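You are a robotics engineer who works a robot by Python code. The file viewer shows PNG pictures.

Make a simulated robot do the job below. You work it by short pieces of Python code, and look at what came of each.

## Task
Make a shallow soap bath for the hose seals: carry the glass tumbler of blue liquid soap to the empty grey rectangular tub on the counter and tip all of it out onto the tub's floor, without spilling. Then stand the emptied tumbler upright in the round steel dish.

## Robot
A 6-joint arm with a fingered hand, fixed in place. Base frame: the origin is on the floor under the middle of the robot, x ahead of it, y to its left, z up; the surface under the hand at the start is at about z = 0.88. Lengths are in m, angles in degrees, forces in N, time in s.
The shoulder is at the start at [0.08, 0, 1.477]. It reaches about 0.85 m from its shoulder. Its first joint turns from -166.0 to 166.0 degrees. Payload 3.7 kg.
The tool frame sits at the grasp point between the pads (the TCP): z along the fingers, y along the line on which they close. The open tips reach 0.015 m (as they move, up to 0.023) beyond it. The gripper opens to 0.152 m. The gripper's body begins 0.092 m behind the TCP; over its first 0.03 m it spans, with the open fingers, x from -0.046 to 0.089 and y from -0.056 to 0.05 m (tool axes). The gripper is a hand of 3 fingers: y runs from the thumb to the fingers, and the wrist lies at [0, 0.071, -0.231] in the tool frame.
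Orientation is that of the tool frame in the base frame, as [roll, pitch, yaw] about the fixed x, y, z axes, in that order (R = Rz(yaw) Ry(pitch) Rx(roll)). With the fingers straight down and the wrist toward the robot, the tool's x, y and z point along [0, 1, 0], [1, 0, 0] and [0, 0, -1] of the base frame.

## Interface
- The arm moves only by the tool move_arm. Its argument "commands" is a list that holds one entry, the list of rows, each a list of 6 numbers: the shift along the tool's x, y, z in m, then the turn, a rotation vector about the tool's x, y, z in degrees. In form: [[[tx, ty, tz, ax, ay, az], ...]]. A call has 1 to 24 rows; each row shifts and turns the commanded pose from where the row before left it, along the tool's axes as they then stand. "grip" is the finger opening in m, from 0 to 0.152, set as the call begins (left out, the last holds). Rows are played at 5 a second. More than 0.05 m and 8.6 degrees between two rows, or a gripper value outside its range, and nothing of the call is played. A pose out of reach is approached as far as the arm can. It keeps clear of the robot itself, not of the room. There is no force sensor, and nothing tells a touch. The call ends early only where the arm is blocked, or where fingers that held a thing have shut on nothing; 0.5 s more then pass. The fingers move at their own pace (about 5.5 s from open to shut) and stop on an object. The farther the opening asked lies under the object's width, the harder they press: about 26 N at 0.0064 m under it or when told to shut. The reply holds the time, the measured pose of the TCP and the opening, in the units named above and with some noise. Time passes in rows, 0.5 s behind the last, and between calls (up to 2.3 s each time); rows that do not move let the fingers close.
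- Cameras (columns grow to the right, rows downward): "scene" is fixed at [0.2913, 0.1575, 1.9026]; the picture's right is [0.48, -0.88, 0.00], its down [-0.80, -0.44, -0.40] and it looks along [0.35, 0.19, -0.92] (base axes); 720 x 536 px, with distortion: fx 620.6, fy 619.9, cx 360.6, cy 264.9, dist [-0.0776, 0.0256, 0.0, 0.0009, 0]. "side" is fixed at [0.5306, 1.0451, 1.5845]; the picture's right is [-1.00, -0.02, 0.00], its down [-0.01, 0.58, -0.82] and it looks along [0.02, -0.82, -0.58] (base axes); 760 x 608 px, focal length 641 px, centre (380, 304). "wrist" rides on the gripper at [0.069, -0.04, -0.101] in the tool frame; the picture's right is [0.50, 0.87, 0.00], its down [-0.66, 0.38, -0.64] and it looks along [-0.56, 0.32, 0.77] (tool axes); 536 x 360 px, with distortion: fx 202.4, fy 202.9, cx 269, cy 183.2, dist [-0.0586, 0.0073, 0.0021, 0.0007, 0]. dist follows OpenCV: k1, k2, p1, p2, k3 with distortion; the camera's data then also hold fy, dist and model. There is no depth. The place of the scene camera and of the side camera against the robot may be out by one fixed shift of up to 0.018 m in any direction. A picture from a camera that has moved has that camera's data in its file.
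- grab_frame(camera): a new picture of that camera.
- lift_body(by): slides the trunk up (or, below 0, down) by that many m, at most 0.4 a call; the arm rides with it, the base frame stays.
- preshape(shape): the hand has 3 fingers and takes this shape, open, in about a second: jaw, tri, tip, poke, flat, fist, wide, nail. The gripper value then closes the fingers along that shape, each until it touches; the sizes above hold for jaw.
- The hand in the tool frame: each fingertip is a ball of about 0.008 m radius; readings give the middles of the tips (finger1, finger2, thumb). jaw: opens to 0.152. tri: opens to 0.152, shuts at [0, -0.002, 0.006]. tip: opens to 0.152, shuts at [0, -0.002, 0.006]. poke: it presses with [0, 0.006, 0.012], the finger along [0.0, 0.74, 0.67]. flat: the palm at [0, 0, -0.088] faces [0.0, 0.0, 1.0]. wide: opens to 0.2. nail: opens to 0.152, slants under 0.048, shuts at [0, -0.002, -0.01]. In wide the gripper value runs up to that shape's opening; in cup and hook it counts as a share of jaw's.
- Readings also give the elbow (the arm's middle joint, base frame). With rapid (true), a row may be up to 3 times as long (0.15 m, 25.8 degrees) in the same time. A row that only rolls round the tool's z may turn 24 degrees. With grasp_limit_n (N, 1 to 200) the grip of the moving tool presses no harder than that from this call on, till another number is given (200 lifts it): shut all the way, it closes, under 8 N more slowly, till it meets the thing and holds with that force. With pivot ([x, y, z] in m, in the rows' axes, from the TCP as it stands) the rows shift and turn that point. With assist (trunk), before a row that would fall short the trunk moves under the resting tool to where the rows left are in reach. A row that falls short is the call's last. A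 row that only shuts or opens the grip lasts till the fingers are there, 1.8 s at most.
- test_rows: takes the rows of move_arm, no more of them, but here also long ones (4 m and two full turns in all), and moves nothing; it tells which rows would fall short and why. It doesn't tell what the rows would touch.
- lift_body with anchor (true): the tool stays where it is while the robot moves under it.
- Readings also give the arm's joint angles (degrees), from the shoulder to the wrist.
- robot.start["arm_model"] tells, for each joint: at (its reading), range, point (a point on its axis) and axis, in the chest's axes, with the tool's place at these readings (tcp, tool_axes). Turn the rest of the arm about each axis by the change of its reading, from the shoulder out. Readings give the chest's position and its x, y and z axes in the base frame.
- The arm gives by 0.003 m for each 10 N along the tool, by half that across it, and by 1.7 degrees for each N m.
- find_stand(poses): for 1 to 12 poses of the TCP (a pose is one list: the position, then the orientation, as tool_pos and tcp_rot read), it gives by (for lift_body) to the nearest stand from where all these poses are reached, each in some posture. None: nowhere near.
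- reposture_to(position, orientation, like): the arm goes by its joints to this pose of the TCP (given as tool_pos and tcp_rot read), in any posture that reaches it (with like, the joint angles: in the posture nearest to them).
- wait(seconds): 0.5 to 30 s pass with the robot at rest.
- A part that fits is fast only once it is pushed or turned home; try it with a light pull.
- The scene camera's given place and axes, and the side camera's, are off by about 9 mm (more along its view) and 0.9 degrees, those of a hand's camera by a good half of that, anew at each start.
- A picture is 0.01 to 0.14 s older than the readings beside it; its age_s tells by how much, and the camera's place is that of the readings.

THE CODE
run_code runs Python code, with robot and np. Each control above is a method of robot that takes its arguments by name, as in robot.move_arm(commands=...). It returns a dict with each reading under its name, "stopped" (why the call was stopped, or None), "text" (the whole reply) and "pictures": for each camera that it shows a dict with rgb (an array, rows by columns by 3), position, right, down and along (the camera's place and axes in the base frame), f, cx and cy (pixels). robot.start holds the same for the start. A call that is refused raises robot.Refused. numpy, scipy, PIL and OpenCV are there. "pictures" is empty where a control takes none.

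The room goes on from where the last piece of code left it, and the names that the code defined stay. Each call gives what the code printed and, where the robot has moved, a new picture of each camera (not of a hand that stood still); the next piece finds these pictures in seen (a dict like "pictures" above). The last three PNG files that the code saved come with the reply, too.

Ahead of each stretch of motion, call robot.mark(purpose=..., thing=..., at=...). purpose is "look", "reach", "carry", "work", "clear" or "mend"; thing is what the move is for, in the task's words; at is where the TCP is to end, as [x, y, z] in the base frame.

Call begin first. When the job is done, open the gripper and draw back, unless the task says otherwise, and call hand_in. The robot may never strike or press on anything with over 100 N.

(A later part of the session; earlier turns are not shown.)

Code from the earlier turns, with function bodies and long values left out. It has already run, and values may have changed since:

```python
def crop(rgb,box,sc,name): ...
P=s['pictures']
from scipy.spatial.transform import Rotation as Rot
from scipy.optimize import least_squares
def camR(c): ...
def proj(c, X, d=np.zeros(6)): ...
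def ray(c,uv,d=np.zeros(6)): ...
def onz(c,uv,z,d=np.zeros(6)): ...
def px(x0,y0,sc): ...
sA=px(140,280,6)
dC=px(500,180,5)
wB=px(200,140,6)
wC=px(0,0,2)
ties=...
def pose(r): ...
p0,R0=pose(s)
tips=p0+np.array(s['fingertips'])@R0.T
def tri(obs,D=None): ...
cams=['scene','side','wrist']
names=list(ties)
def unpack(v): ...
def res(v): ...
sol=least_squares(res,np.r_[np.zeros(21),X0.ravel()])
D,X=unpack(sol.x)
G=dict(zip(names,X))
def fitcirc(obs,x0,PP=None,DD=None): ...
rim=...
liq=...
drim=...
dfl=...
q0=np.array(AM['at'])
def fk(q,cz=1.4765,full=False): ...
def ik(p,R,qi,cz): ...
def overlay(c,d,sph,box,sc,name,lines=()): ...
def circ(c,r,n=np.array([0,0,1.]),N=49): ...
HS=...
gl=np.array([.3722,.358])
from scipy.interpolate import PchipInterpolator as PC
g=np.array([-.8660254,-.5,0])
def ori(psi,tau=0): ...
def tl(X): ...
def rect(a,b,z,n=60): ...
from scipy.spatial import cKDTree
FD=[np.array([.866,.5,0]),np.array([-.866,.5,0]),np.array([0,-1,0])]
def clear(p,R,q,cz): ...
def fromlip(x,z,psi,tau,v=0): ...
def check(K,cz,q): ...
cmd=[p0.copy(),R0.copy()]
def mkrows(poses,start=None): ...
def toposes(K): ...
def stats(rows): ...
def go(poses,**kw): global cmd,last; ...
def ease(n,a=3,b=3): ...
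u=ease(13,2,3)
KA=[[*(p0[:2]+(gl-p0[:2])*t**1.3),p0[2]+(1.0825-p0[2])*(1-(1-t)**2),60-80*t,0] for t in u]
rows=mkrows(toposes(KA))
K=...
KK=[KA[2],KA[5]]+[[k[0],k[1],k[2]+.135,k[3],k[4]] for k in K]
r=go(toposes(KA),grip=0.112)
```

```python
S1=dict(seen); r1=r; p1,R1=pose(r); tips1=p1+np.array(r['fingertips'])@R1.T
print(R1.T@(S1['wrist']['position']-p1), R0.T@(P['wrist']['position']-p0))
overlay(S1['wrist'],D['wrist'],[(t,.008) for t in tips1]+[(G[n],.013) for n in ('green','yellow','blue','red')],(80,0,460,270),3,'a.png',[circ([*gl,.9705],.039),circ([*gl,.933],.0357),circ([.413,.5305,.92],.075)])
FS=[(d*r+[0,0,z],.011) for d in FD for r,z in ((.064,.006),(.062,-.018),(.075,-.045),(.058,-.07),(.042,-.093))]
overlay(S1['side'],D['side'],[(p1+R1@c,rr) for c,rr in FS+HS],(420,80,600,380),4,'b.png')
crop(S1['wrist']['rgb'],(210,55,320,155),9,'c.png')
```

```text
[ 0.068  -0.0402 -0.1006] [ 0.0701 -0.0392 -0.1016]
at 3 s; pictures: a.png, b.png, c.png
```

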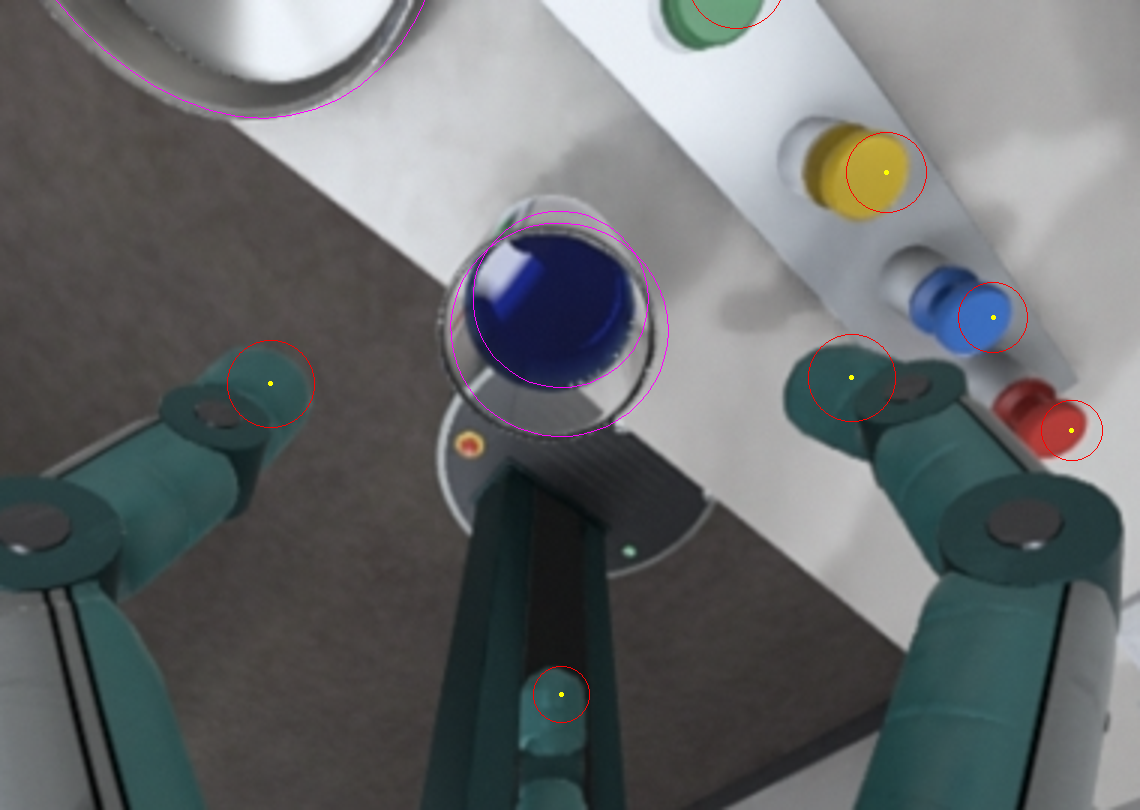

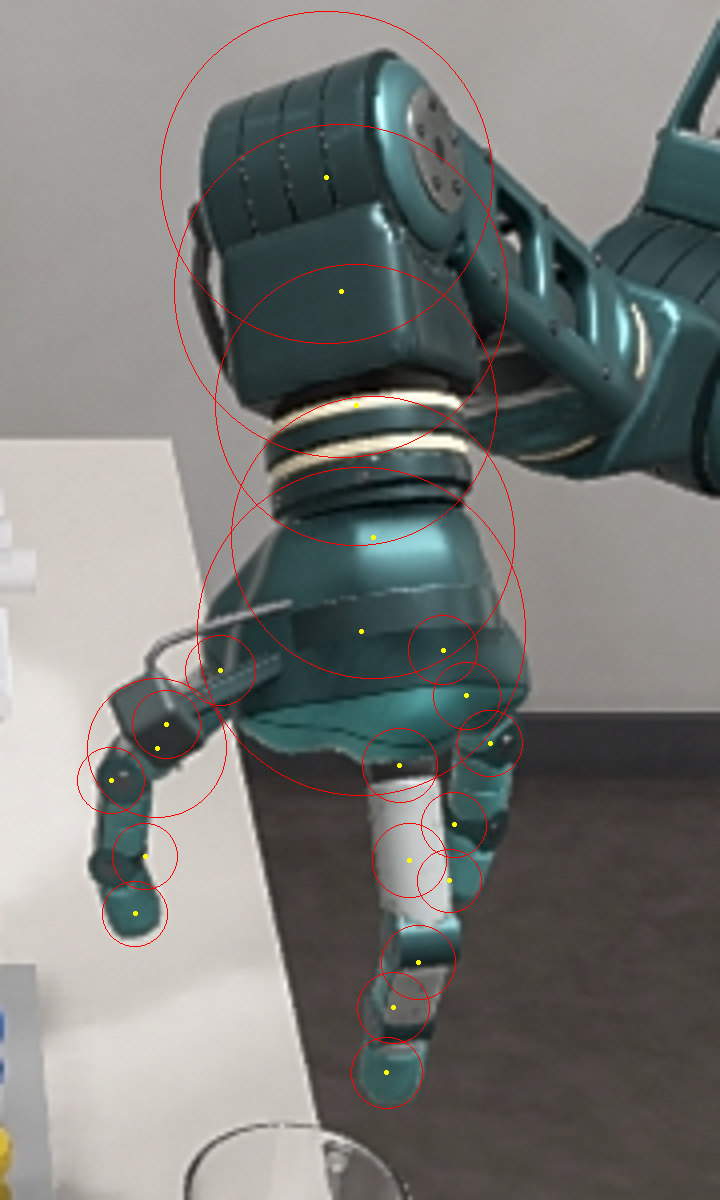

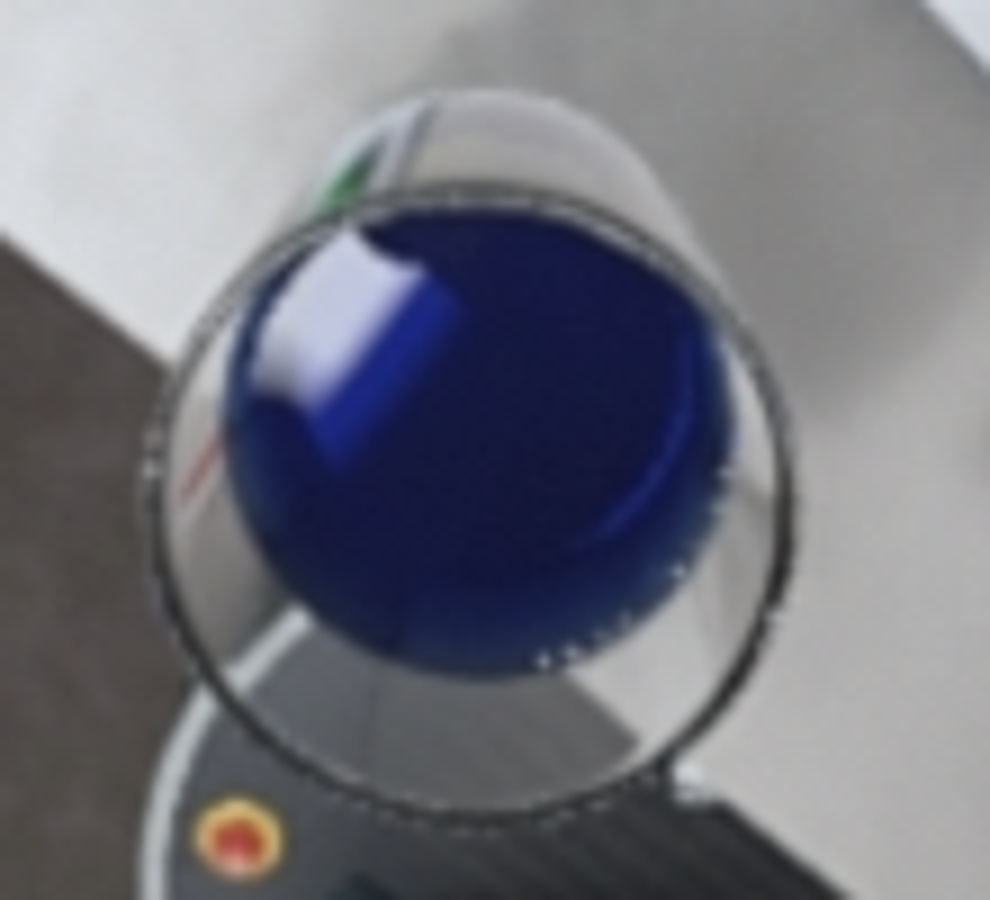

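```python
CT=np.array([.069,-.0398,-.101]); CR=camR(P['wrist'])@R0
def wcam(c,p,R):
    c=dict(c); c['position']=p+R@CT; M=CR@R.T; c['right'],c['down'],c['along']=M; return c
pc1=(p1+cmd[0])/2; tips1=pc1+np.array(r1['fingertips'])@cmd[1].T
PP=dict(scene=P['scene'],side=P['side'],wrist=wcam(P['wrist'],p0+[.0003,0,0],R0),w1=wcam(S1['wrist'],pc1,cmd[1]))
w1A=px(80,0,3); w1C=px(210,55,9); d1=px(420,80,4)
ties['yellow']['w1']=w1A(869,176); ties['blue']['w1']=w1A(979,320); ties['red']['w1']=w1A(1060,430); ties['estop']['w1']=w1C(266,838); ties['pD']['w1']=None; del ties['pD']['w1']; ties['pC']['w1']=w1A(1077,384)
rim['w1']=[w1C(470,190),w1C(157,500),w1C(787,510),w1C(480,817),w1C(250,280),w1C(700,285),w1C(250,725),w1C(700,735)]
tipo=[('side',tips[0],dC(304,1035),1),('side',tips[1],dC(162,593),1),('side',tips[2],dC(838,795),1),('wrist',tips[0],wC(787,230),2),('wrist',tips[1],wB(386,626),1),('wrist',tips[2],wC(260,230),2),('scene',tips[1],sA(222,488),2),('scene',tips[2],(62,422),2),
 ('side',tips1[0],d1(133,912),1),('side',tips1[2],d1(390,1077),1),('w1',tips1[0],w1A(836,388),2),('w1',tips1[1],w1A(551,697),1),('w1',tips1[2],w1A(258,388),2)]
def unpack2(v):
    D,X=unpack(v[:-4]); D['w1']=D['wrist']; return D,X,v[-4:]
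def res2(v):
    D,X,c=unpack2(v); r=[]
    for n,x in zip(names,X):
        sg=1.5 if n.startswith('tub') else 0.5
        for k,uv in ties[n].items(): r+=list((proj(PP[k],x,D[k])[0]-uv)/sg)
    for k,t,uv,sg in tipo: r+=list((proj(PP[k],t,D[k])[0]-uv)/sg)
    for k,uv in rim.items():
        Q=onz(PP[k],uv,c[2],D[k]); r+=list((np.hypot(*(Q[:,:2]-c[:2]).T)-c[3])/0.001)
    for i,k in enumerate(cams):
        f=0.55 if k=='wrist' else 1
        r+=list(v[6*i:6*i+3]/(np.array([.005,.005,.008])*f)); r+=list(v[6*i+3:6*i+6]/(np.radians(0.55)*f))
    r+=list(v[18:21]/0.008)
    gg=dict(zip(names,X))
    for grp in (['pA','pB','pC','pD'],['green','yellow','blue','red'],['tub1','tub2','tub3','tub4']):
        z=np.array([gg[n][2] for n in grp]); r+=list((z-z.mean())/0.0007)
    r.append((gg['pA'][2]-0.884)/0.006)
    return np.array(r)
sol2=least_squares(res2,np.r_[sol.x,*gl,.9705,.039])
D2,X2,c2=unpack2(sol2.x); G2=dict(zip(names,X2)); sd=np.sqrt(np.diag(np.linalg.inv(sol2.jac.T@sol2.jac)))
print(sol2.cost,'rim',c2,sd[-4:])
for k in D2: print(k,D2[k][:3],np.degrees(D2[k][3:]))
for n in names: print(n,G2[n],[np.round(proj(PP[k],G2[n],D2[k])[0]-uv,1) for k,uv in ties[n].items()])
for k,t,uv,sg in tipo: print(k,np.round(proj(PP[k],t,D2[k])[0]-uv,1))
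print(fitcirc(liq,[.38,.36,.95,.04],PP,D2),fitcirc(drim,[.41,.53,.92,.07],PP,D2),fitcirc(dfl,[.41,.53,.89,.06],PP,D2))
```

```text
32.20522060433125 rim [0.372  0.3605 0.9717 0.0385] [0.0004 0.0006 0.0011 0.0002]
scene [0.0002 0.0058 0.0158] [-0.2964 -0.2086  0.0702]
side [ 0.0105 -0.003   0.0067] [ 0.1875 -0.0618 -0.6251]
wrist [ 0.0045 -0.001  -0.0034] [-0.2267  0.0621 -0.064 ]
w1 [ 0.0045 -0.001  -0.0034] [-0.2267  0.0621 -0.064 ]
dish [0.4125 0.5322 0.8925] [array([ 0.2, -0.4]), array([ 0. , -0.2]), array([-0.4, -0.5])]
pA [0.5167 0.4276 0.8866] [array([-0.1,  0.1]), array([0.1, 0.4]), array([0. , 0.8])]
pB [0.4492 0.4273 0.8869] [array([-0.1,  0.4]), array([-0.2,  0.4]), array([0. , 0.4])]
pC [0.5161 0.1122 0.8864] [array([-0. ,  0.2]), array([ 0.8, -0.3]), array([ 0.5, -0.7])]
pD [0.4483 0.1125 0.8865] [array([-0.1,  0.1]), array([-0.1, -0.2]), array([ 0.1, -0.1])]
screw [0.483  0.4186 0.8887] [array([0.2, 0. ]), array([ 0.1, -0.1]), array([ 0.3, -0.2])]
green [0.483  0.3852 0.9503] [array([0. , 0.1]), array([0.2, 0.2]), array([0.2, 0.5])]
yellow [0.4827 0.3091 0.9505] [array([-0.3,  0.1]), array([0.1, 0.3]), array([ 0.1, -0.2]), array([0.4, 0.2])]
blue [0.4831 0.2331 0.9504] [array([ 0.1, -0. ]), array([0. , 0.3]), array([0.3, 0.2]), array([-0. ,  0.2])]
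red [0.4836 0.1571 0.9502] [array([ 0. , -0.4]), array([-0.3,  0.1]), array([-0.3,  0.5])]
tub1 [0.6299 0.3541 0.9992] [array([-0.5,  0.4]), array([-0.9, -0.2]), array([-0.8, -0.3])]
tub2 [0.8963 0.3283 0.9992] [array([-0.1,  0.2]), array([-0.2, -0.1])]
tub3 [0.8802 0.1595 0.9991] [array([-0. , -0.3]), array([ 0.3, -0.1])]
tub4 [0.6143 0.1875 0.9992] [array([-0.1, -0.3]), array([-0.2, -0.1]), array([-0.8, -0.2])]
estop [-0.0948  0.1744  0.2161] [array([-0.2,  0.2]), array([-0.2,  0.3]), array([-0.4,  0.3])]
side [ 0.  -0.2]
side [0.5 0.2]
side [0.3 0.2]
wrist [-1.7 -0.8]
wrist [-0.5  0.7]
wrist [ 1.2 -0.2]
scene [-0.9 -0.4]
scene [1.6 1.3]
side [-0.2  0.1]
side [-0.7 -1.1]
w1 [-0.8 -0.4]
w1 [0.5 0.1]
w1 [1.8 1.5]
(array([0.3716, 0.3605, 0.9346, 0.0354]), np.float64(0.0006725191991581664)) (array([0.4124, 0.5324, 0.9217, 0.0743]), np.float64(0.0007283006854268328)) (array([0.413 , 0.5323, 0.892 , 0.0626]), np.float64(0.0009261794345585594))
at 3 s; pictures: none, as the robot has not moved
```

```python
D=D2; G=G2; gl=c2[:2].copy()
r=robot.lift_body(by=-0.139); print(r['text'])
cmd[0]=cmd[0]+[0,0,-0.139]
p,R=pose(r)
if r['stopped'] is None and np.linalg.norm(p-cmd[0])<0.005:
    a=cmd[0].copy(); b=np.array([*gl,a[2]])
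    r=go([(a+(b-a)*t,cmd[1]) for t in (0.6,1,1,1,1,1,1,1,1)],grip=0.06,grasp_limit_n=20)
```

```text
t: 5.3
tool_pos: [0.3728, 0.3582, 0.9453]
tcp_rot: [180.0, 0.1, 10.0]
finger_gap: 0.1069
shape: jaw
fingertips: [[0.0564, 0.0319, 0.0059], [-0.0557, 0.0321, 0.0061], [0.0001, -0.0637, 0.0062]]
joint angles: [-43.4, 27.2, 0.0, 98.7, 32.9, -99.4, 136.8]
elbow: [0.2161, 0.1279, 1.0488]
trunk travel left (down, up): [-0.698, 0.142]
chest position: [-0.0003, 0.0001, 1.3371]
chest axes: [[1.0, 0.0, 0.0001], [0.0, 1.0, -0.0001], [-0.0001, 0.0001, 1.0]]
t: 8.0
tool_pos: [0.3732, 0.3598, 0.9438]
tcp_rot: [179.9, 0.1, 9.9]
finger_gap: 0.0707
shape: jaw
fingertips: [[0.0368, 0.0207, 0.0065], [-0.0358, 0.0214, 0.0062], [-0.0007, -0.0443, 0.004]]
joint angles: [-43.7, 27.3, 0.0, 98.3, 32.7, -99.0, 136.8]
elbow: [0.2169, 0.1299, 1.0511]
joints allow a turn about the tool's z of: [40.0, -30.0]
trunk travel left (down, up): [-0.698, 0.142]
chest position: [0.0, 0.0002, 1.3372]
chest axes: [[1.0, 0.0, -0.0001], [0.0, 1.0, -0.0002], [0.0001, 0.0002, 1.0]]
stopped None err [ 0.0012 -0.0007  0.0003] [-0.1158  0.0812 -0.0999]
at 8 s; pictures: scene, wrist, side
```

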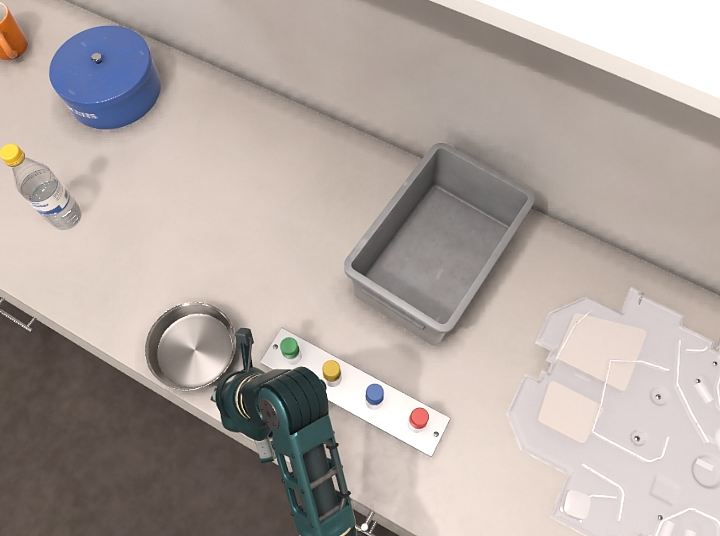

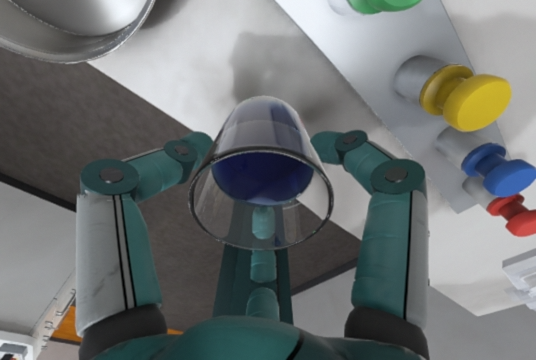

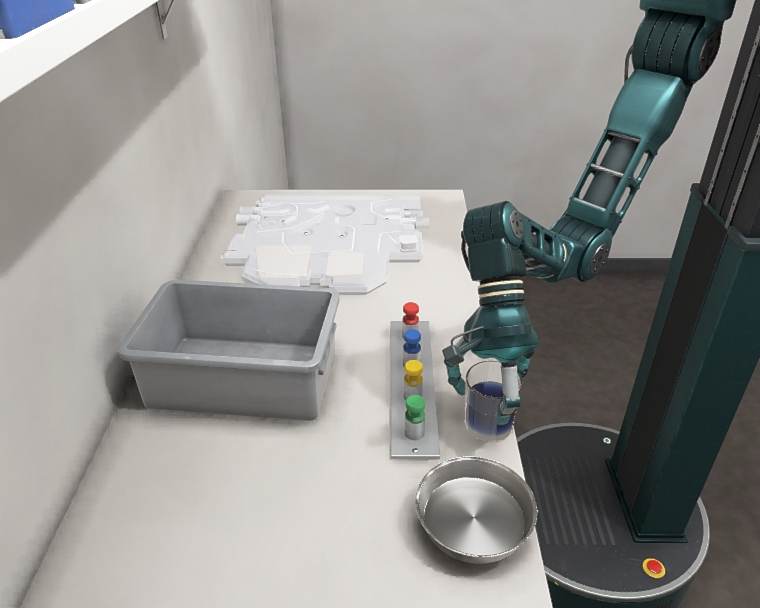

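```python
S2=dict(seen); r2=r; p2,R2=pose(r); pg=(p2+cmd[0])/2; Rg=cmd[1].copy()
w2=wcam(S2['wrist'],pg,Rg)
FS=[(d*r_+[0,0,z],.011) for d in FD for r_,z in ((.043,.006),(.055,-.010),(.064,-.025),(.072,-.040),(.058,-.066),(.042,-.093))]
overlay(w2,D['wrist'],[(pg+Rg@c,.008) for c,_ in FS],(60,70,460,360),3,'a.png',[circ([*gl,.9717],.0385),circ([*gl,.9346],.0354),circ([*gl,.883],.035)])
overlay(S2['side'],D['side'],[(pg+Rg@c,rr) for c,rr in FS],(420,290,560,460),6,'b.png',[circ([*gl,.9717],.0385),circ([*gl,.883],.035)])
crop(S2['wrist']['rgb'],(160,80,370,270),5,'c.png')
```

```text
at 8 s; pictures: a.png, b.png, c.png
```

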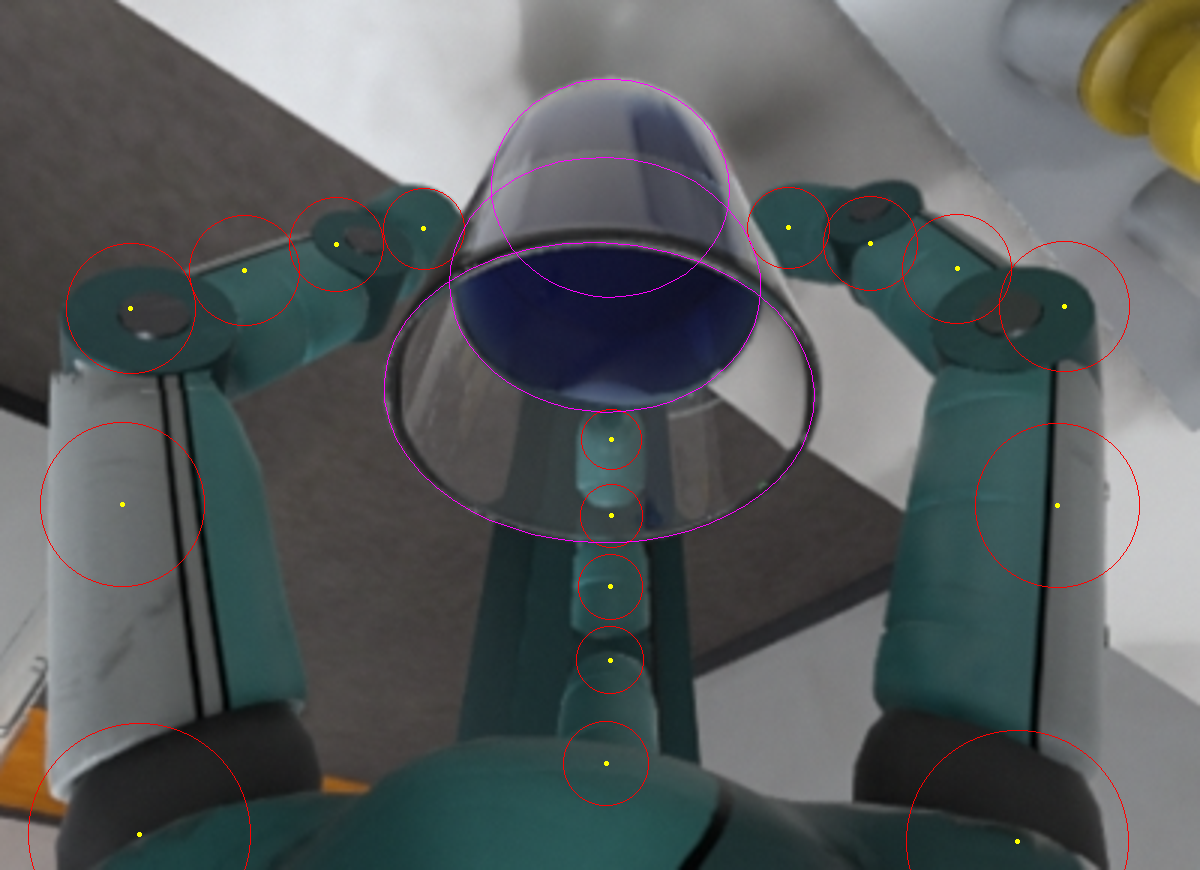

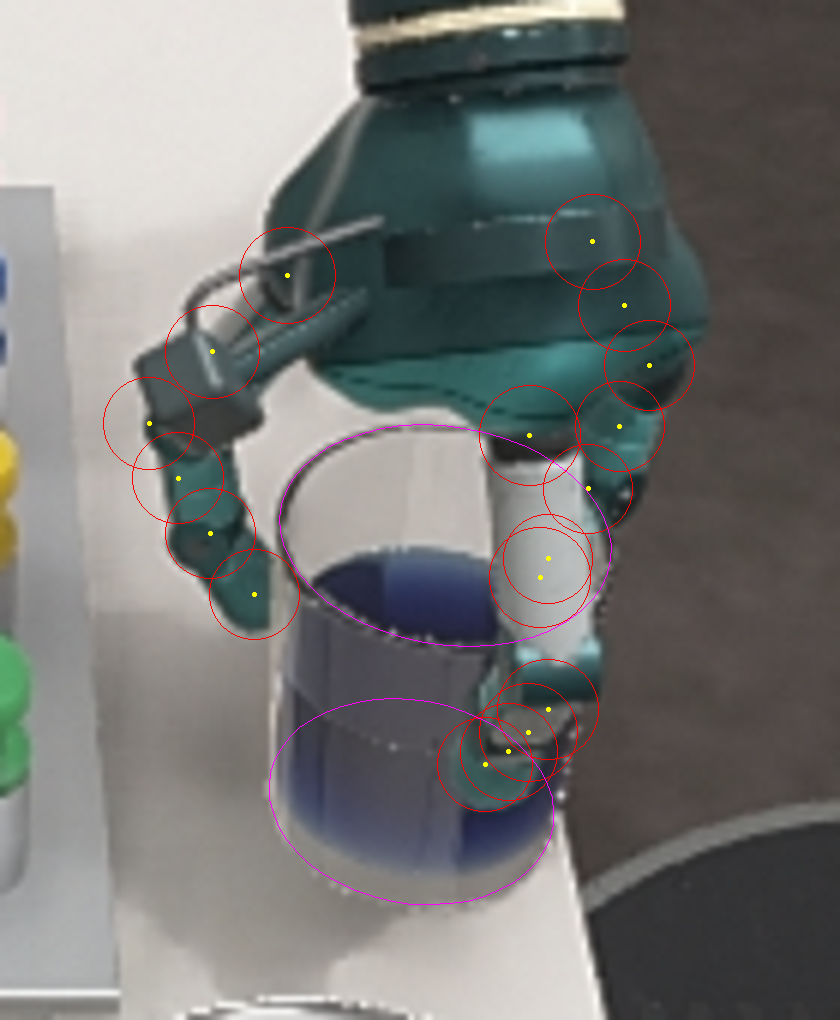

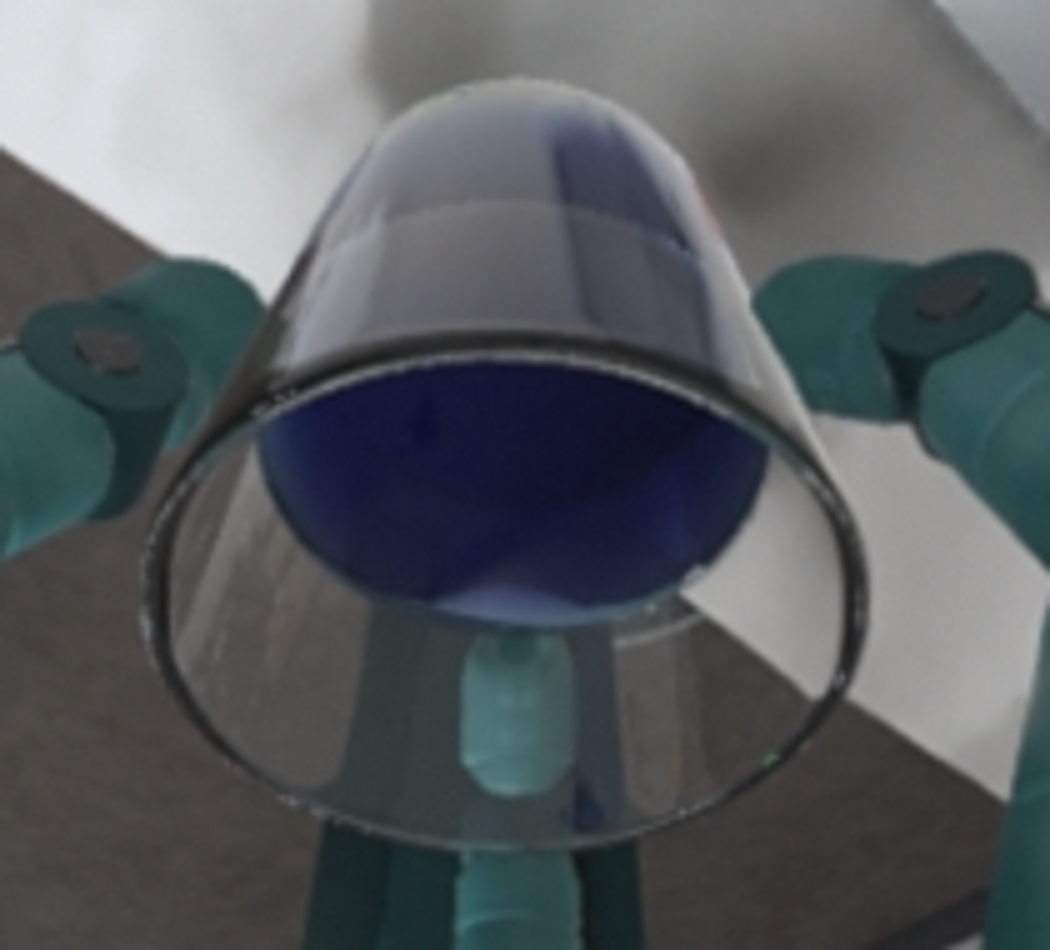

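```python
ZR=-0.028; GH=0.0887; LIP=g*0.0385+[0,0,ZR]; ZG=cmd[0][2]
tc=np.mean([G['tub%d'%i] for i in (1,2,3,4)],0); print(tc)
TUB=np.vstack([rect(.135+e,.087+e,.9995) for e in (0,.007,.014)]+[rect(.135-.008*k,.087-.009*k,.9995-.111*k) for k in np.linspace(0,1,15)]+[rect(.126*k,.076*k,.892,20) for k in np.linspace(0,1,15)])
BUT=np.vstack([circ(G[n],.013,N=9) for n in ('green','yellow','blue','red')]); KT=cKDTree(np.vstack([TUB,BUT]))
GP=np.vstack([circ([0,0,ZR+GH*k],.0395-.004*k,N=25) for k in np.linspace(0,1,7)])
KE=fromlip(.695,1.03,-6,34); print(KE)
robot.mark(purpose="carry",thing="glass tumbler of blue liquid soap",at=[float(a) for a in KE[:3]])
a=cmd[0].copy()
r=go([(a+[0,0,0.035*t],cmd[1]) for t in ease(5,2,2)])
```

```text
[0.7552 0.2573 0.9992]
[np.float64(0.7423147249955382), np.float64(0.25842653568830276), np.float64(1.0283158746815233), -6, 34]
t: 10.2
tool_pos: [0.3726, 0.3593, 0.9777]
tcp_rot: [179.9, 0.2, 10.0]
finger_gap: 0.0707
shape: jaw
fingertips: [[0.0368, 0.0207, 0.0065], [-0.0358, 0.0214, 0.0062], [-0.0007, -0.0443, 0.004]]
joint angles: [-43.7, 30.4, 0.0, 101.5, 33.5, -104.3, 140.3]
elbow: [0.2278, 0.1401, 1.0616]
joints allow a turn about the tool's z of: [40.0, -20.0]
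trunk travel left (down, up): [-0.698, 0.142]
chest position: [-0.0005, 0.001, 1.3376]
chest axes: [[1.0, 0.0, -0.0004], [0.0, 1.0, -0.0004], [0.0004, 0.0004, 1.0]]
stopped None err [ 0.0006 -0.0012 -0.0008] [-0.1332  0.1796  0.0002]
at 10 s; pictures: scene, wrist, side
```

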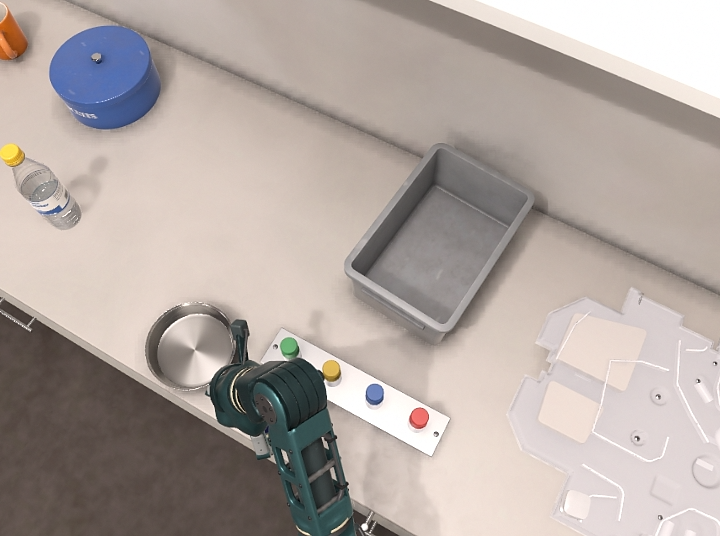

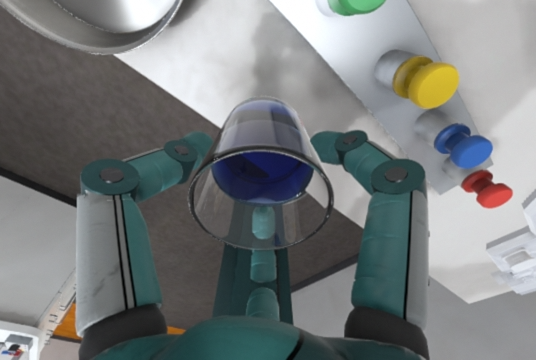

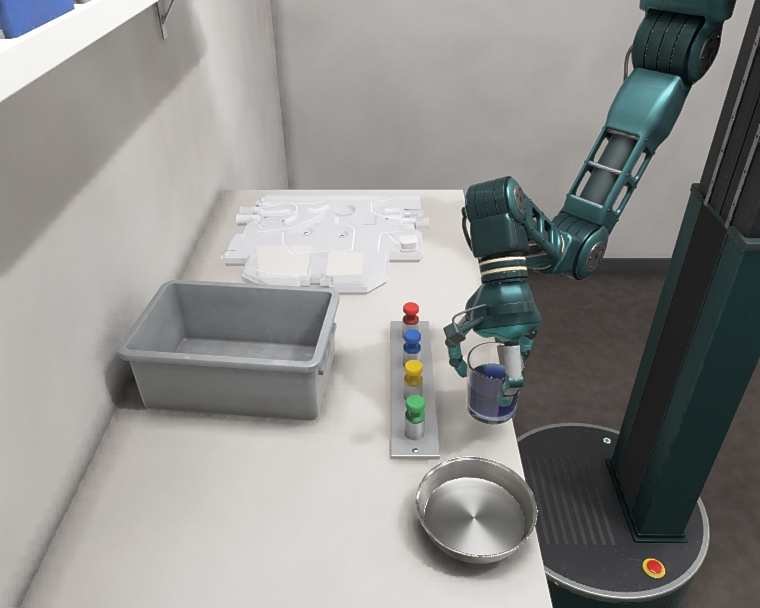

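```python
from scipy.interpolate import CubicSpline
def spline(K,u,wrot=0.002):
    K=np.array(K,float); w=np.array([1,1,1,wrot,wrot]); d=np.r_[0,np.cumsum(np.linalg.norm(np.diff(K*w,axis=0),axis=1))]
    f=PC(d,K); t=np.linspace(0,d[-1],600); L=np.r_[0,np.cumsum(np.linalg.norm(np.diff(f(t)*w,axis=0),axis=1))]
    return f(np.interp(np.array(u)*L[-1],L,t))
cz=1.3372
KE=fromlip(.688,1.045,-6,33)
K=[[*cmd[0],-20,0],[.385,.357,1.02,-20,0],[.425,.346,1.052,-20,2],[.52,.315,1.088,-17,9],[.61,.28,1.102,-12,17],[.685,.263,1.085,-8,25],KE]
KC=spline(K,ease(23,4,6))
q=check(KC,cz,np.array(r['joint angles'])); rows=mkrows(toposes(KC)); stats(rows)
print(robot.test_rows(commands=[rows])['text'])
PT=np.array([[33,.688,1.045,-6],[43,.712,1.01,-6],[55,.738,.995,-6],[70,.75,.995,-6],[82,.75,1.01,-6],[90,.748,1.025,-6],[100,.745,1.046,-6],[110,.745,1.068,-6],[120,.745,1.09,-6]])
fp=PC(PT[:,0],PT[:,1:])
def pourk(t):
    x,z,ps=fp(t); return fromlip(x,z,ps,t)
KP=[pourk(t) for t in range(38,114,5)]
check(KP,cz,q)
print(robot.test_rows(commands=[mkrows(toposes(K[1:]+KP))])['text'])
```

```text
[  0.373   0.36    0.984 -20.      0.   ] lip [0.336 0.374 1.012] [ -44.   31.  102.   34. -105.  141.] err 0.0 [0.058 0.064 0.182 1.062]
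[  0.374   0.36    0.993 -20.      0.   ] lip [0.338 0.373 1.021] [ -43.   32.  102.   34. -106.  141.] err 0.0 [0.063 0.063 0.183 1.066]
[  0.379   0.359   1.008 -20.      0.   ] lip [0.343 0.372 1.036] [ -43.   34.  103.   35. -108.  142.] err 0.0 [0.068 0.06  0.184 1.073]
[  0.389   0.356   1.025 -20.      0.063] lip [0.352 0.369 1.053] [ -42.   36.  102.   36. -110.  143.] err 0.0 [0.074 0.053 0.185 1.083]
[  0.407   0.351   1.041 -20.      0.963] lip [0.371 0.364 1.069] [ -40.   39.  100.   36. -112.  142.] err 0.0 [0.08  0.047 0.186 1.095]
[  0.428   0.345   1.054 -19.993   2.19 ] lip [0.391 0.359 1.08 ] [ -38.   42.   98.   36. -113.  140.] err 0.0 [0.089 0.046 0.187 1.107]
[  0.45    0.338   1.064 -19.656   3.598] lip [0.412 0.352 1.09 ] [ -37.   45.   95.   36. -114.  138.] err 0.0 [0.099 0.054 0.19  1.119]
[  0.472   0.331   1.074 -18.958   5.212] lip [0.433 0.345 1.098] [ -35.   47.   92.   35. -114.  134.] err 0.0 [0.105 0.062 0.194 1.13 ]
[  0.495   0.324   1.081 -18.06    6.962] lip [0.455 0.337 1.104] [ -33.   49.   89.   35. -114.  131.] err 0.0 [0.099 0.067 0.199 1.141]
[  0.517   0.316   1.087 -17.105   8.791] lip [0.477 0.328 1.109] [ -32.   51.   86.   34. -114.  127.] err 0.0 [0.091 0.059 0.203 1.152]
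[  0.54    0.307   1.092 -16.061  10.661] lip [0.499 0.319 1.113] [ -30.   53.   82.   34. -113.  122.] err 0.0 [0.088 0.046 0.207 1.162]
[  0.563   0.298   1.097 -14.798  12.601] lip [0.52  0.309 1.116] [ -28.   55.   79.   33. -112.  118.] err 0.0 [0.09  0.044 0.212 1.172]
[  0.585   0.288   1.101 -13.431  14.655] lip [0.542 0.299 1.118] [ -27.   57.   75.   32. -111.  113.] err 0.0 [0.086 0.042 0.216 1.182]
[  0.609   0.28    1.102 -12.076  16.864] lip [0.565 0.29  1.118] [ -25.   59.   71.   31. -109.  108.] err 0.0 [0.081 0.037 0.22  1.192]
[  0.632   0.274   1.1   -10.765  19.175] lip [0.588 0.282 1.114] [ -24.   61.   66.   30. -106.  103.] err 0.0 [0.077 0.032 0.219 1.202]
[ 0.656  0.268  1.095 -9.474 21.568] lip [0.61  0.276 1.107] [ -23.   62.   60.   29. -102.   97.] err 0.0 [0.072 0.035 0.217 1.211]
[ 0.679  0.264  1.087 -8.292 24.195] lip [0.633 0.271 1.097] [-22.  64.  54.  28. -97.  92.] err 0.0 [0.073 0.054 0.216 1.219]
[ 0.698  0.262  1.079 -7.448 26.723] lip [0.651 0.268 1.086] [-21.  65.  49.  27. -93.  87.] err 0.0 [0.07  0.055 0.213 1.226]
[ 0.711  0.26   1.068 -6.866 28.823] lip [0.665 0.266 1.074] [-21.  66.  44.  27. -88.  84.] err 0.0 [0.061 0.052 0.208 1.226]
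[ 0.721  0.26   1.058 -6.474 30.488] lip [0.674 0.265 1.063] [-21.  66.  41.  26. -84.  81.] err 0.0 [0.054 0.05  0.203 1.223]
[ 0.729  0.259  1.051 -6.22  31.739] lip [0.681 0.264 1.054] [-21.  67.  38.  26. -81.  79.] err 0.0 [0.049 0.05  0.197 1.221]
[ 0.733  0.259  1.045 -6.07  32.578] lip [0.686 0.264 1.048] [-21.  67.  36.  26. -79.  77.] err 0.0 [0.044 0.05  0.194 1.22 ]
[ 0.735  0.259  1.042 -6.    33.   ] lip [0.688 0.264 1.045] [-21.  67.  34.  26. -78.  76.] err 0.0 [0.043 0.05  0.192 1.219]
23 steps [0.005 0.01  0.015 0.02  0.025 0.025 0.025 0.025 0.025 0.025 0.025 0.025 0.025 0.025 0.025 0.025 0.025 0.021 0.017 0.014 0.011 0.007 0.004] [0.  0.  0.  0.1 0.9 1.2 1.4 1.8 2.  2.1 2.1 2.3 2.5 2.6 2.7 2.7 2.9 2.7 2.2 1.7 1.3 0.9 0.4]
every row is in reach
fingertips at the last pose, as now bent (base frame): [[0.775, 0.255, 1.061], [0.718, 0.225, 1.027], [0.724, 0.299, 1.027]]
[ 0.748  0.258  1.026 -6.    38.   ] lip [0.7   0.263 1.024] [-21.  64.  35.  25. -72.  73.] err 0.0 [0.03  0.049 0.171 1.2  ]
[ 0.759  0.257  1.016 -6.    43.   ] lip [0.712 0.262 1.01 ] [-21.  62.  36.  23. -67.  71.] err 0.0 [0.021 0.049 0.154 1.183]
[ 0.771  0.256  1.011 -6.    48.   ] lip [0.724 0.26  1.001] [-21.  60.  37.  22. -61.  68.] err 0.0 [0.016 0.049 0.139 1.171]
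[ 0.78   0.255  1.009 -6.    53.   ] lip [0.735 0.259 0.996] [-22.  58.  37.  21. -56.  66.] err 0.0 [0.014 0.04  0.125 1.16 ]
[ 0.785  0.254  1.013 -6.    58.   ] lip [0.742 0.259 0.995] [-22.  55.  41.  20. -53.  64.] err 0.0 [0.014 0.036 0.115 1.146]
[ 0.789  0.254  1.017 -6.    63.   ] lip [0.747 0.258 0.995] [-22.  53.  44.  18. -49.  63.] err 0.0 [0.014 0.037 0.104 1.133]
[ 0.79   0.254  1.02  -6.    68.   ] lip [0.75  0.258 0.995] [-23.  50.  47.  17. -45.  61.] err 0.0 [0.014 0.04  0.091 1.119]
[ 0.788  0.254  1.025 -6.    73.   ] lip [0.75  0.258 0.996] [-24.  47.  50.  15. -40.  60.] err 0.0 [0.014 0.045 0.08  1.105]
[ 0.785  0.254  1.035 -6.    78.   ] lip [0.75  0.258 1.003] [-24.  44.  53.  13. -37.  59.] err 0.0 [0.015 0.049 0.075 1.094]
[ 0.782  0.254  1.046 -6.    83.   ] lip [0.75  0.258 1.012] [-25.  42.  55.  12. -33.  58.] err 0.0 [0.018 0.052 0.071 1.086]
[ 0.778  0.255  1.059 -6.    88.   ] lip [0.749 0.258 1.021] [-25.  40.  57.  10. -29.  57.] err 0.0 [0.023 0.057 0.068 1.077]
[ 0.773  0.255  1.071 -6.    93.   ] lip [0.747 0.258 1.031] [-26.  39.  59.   9. -24.  55.] err 0.0 [0.022 0.067 0.066 1.07 ]
[ 0.767  0.256  1.084 -6.    98.   ] lip [0.745 0.258 1.042] [-26.  38.  60.   8. -20.  54.] err 0.0 [0.022 0.079 0.063 1.064]
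[  0.764   0.256   1.096  -6.    103.   ] lip [0.745 0.258 1.053] [-26.  37.  59.   8. -14.  51.] err 0.0 [0.022 0.087 0.06  1.06 ]
[  0.76    0.257   1.109  -6.    108.   ] lip [0.745 0.258 1.064] [-26.  37.  58.  10.  -9.  46.] err 0.0 [0.022 0.095 0.056 1.057]
[  0.756   0.257   1.121  -6.    113.   ] lip [0.745 0.258 1.075] [-26.  37.  56.  29.  -3.  24.] err 0.0 [0.022 0.103 0.05  1.054]
every row is in reach
fingertips at the last pose, as now bent (base frame): [[0.745, 0.259, 1.163], [0.766, 0.22, 1.105], [0.773, 0.294, 1.103]]
at 10 s; pictures: scene, wrist, side
```

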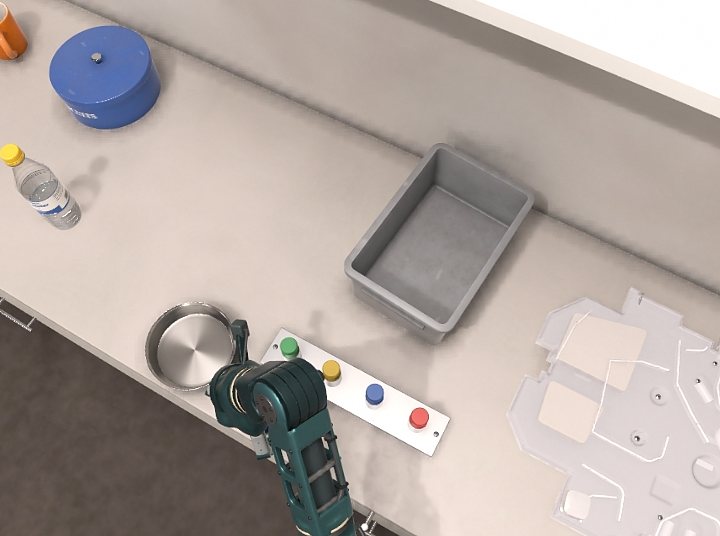

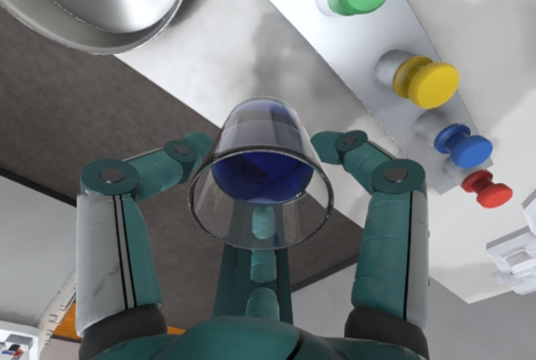

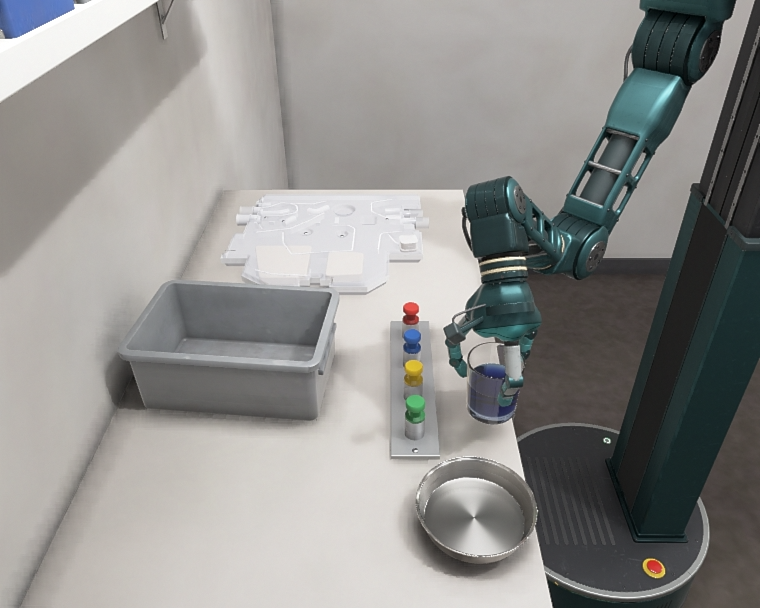

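```python
robot.mark(purpose="carry",thing="glass tumbler of blue liquid soap",at=[float(a) for a in KE[:3]])
r=go(toposes(KC))
```

```text
t: 16.1
tool_pos: [0.7367, 0.2586, 1.0407]
tcp_rot: [162.2, -27.9, 28.3]
finger_gap: 0.0706
shape: jaw
fingertips: [[0.0368, 0.0207, 0.0065], [-0.0358, 0.0214, 0.0062], [0.0004, -0.0442, 0.0055]]
joint angles: [-20.5, 67.4, 0.0, 33.9, 26.3, -77.8, 76.4]
elbow: [0.3874, 0.1146, 1.2411]
joints allow a turn about the tool's z of: [80.0, -10.0]
trunk travel left (down, up): [-0.698, 0.142]
chest position: [0.0, 0.0009, 1.3376]
chest axes: [[1.0, 0.0, -0.0008], [0.0, 1.0, -0.0004], [0.0008, 0.0004, 1.0]]
stopped None err [ 0.0014 -0.0005 -0.0018] [ 0.031   0.2929 -0.1553]
at 16 s; pictures: scene, wrist, side
```

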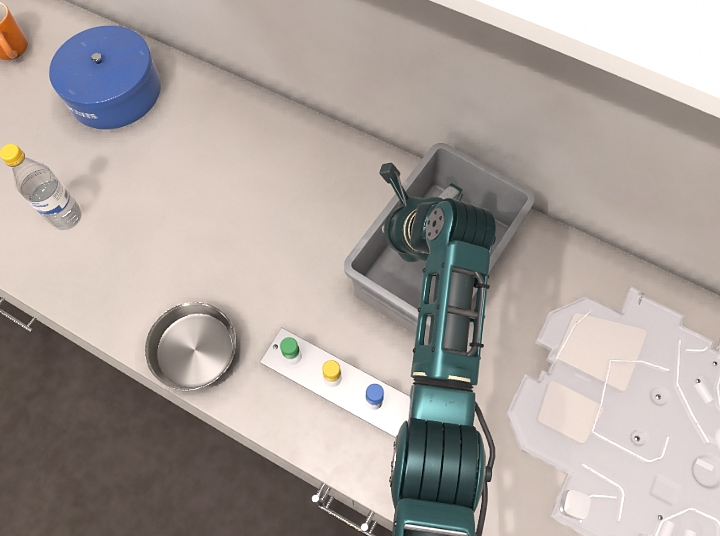

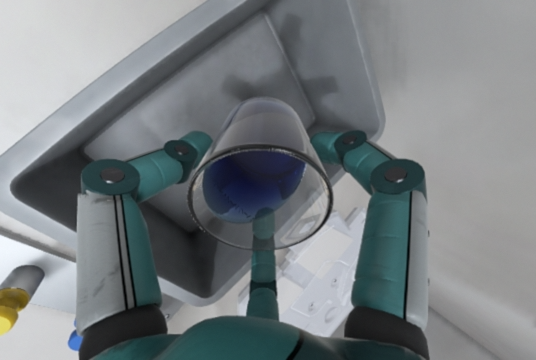

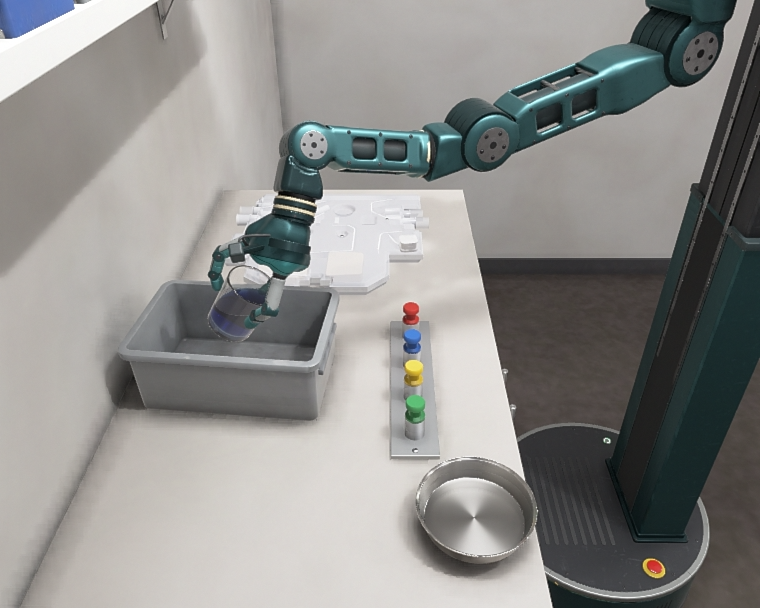

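```python
def look(r,box=(105,150,405,430)):
    p,R=pose(r); w=wcam(seen['wrist'],p,R)
    L=[rect(.135,.087,.9995),rect(.149,.101,.9995),p+circ([0,0,ZR],.0385)@R.T,p+circ([0,0,ZR+GH],.035)@R.T]
    Lw=[l[((l-w['position'])@w['along'])/np.linalg.norm(l-w['position'],axis=1)>0.45] for l in L]
    overlay(w,D['wrist'],[],(0,0,536,360),2,'a.png',[l for l in Lw if len(l)>1])
    overlay(seen['side'],D['side'],[(p+R@c,rr) for c,rr in FS+HS],box,4,'b.png',L)
    crop(seen['wrist']['rgb'],(150,80,370,300),5,'c.png')
look(r)
```

```text
at 16 s; pictures: a.png, b.png, c.png
```

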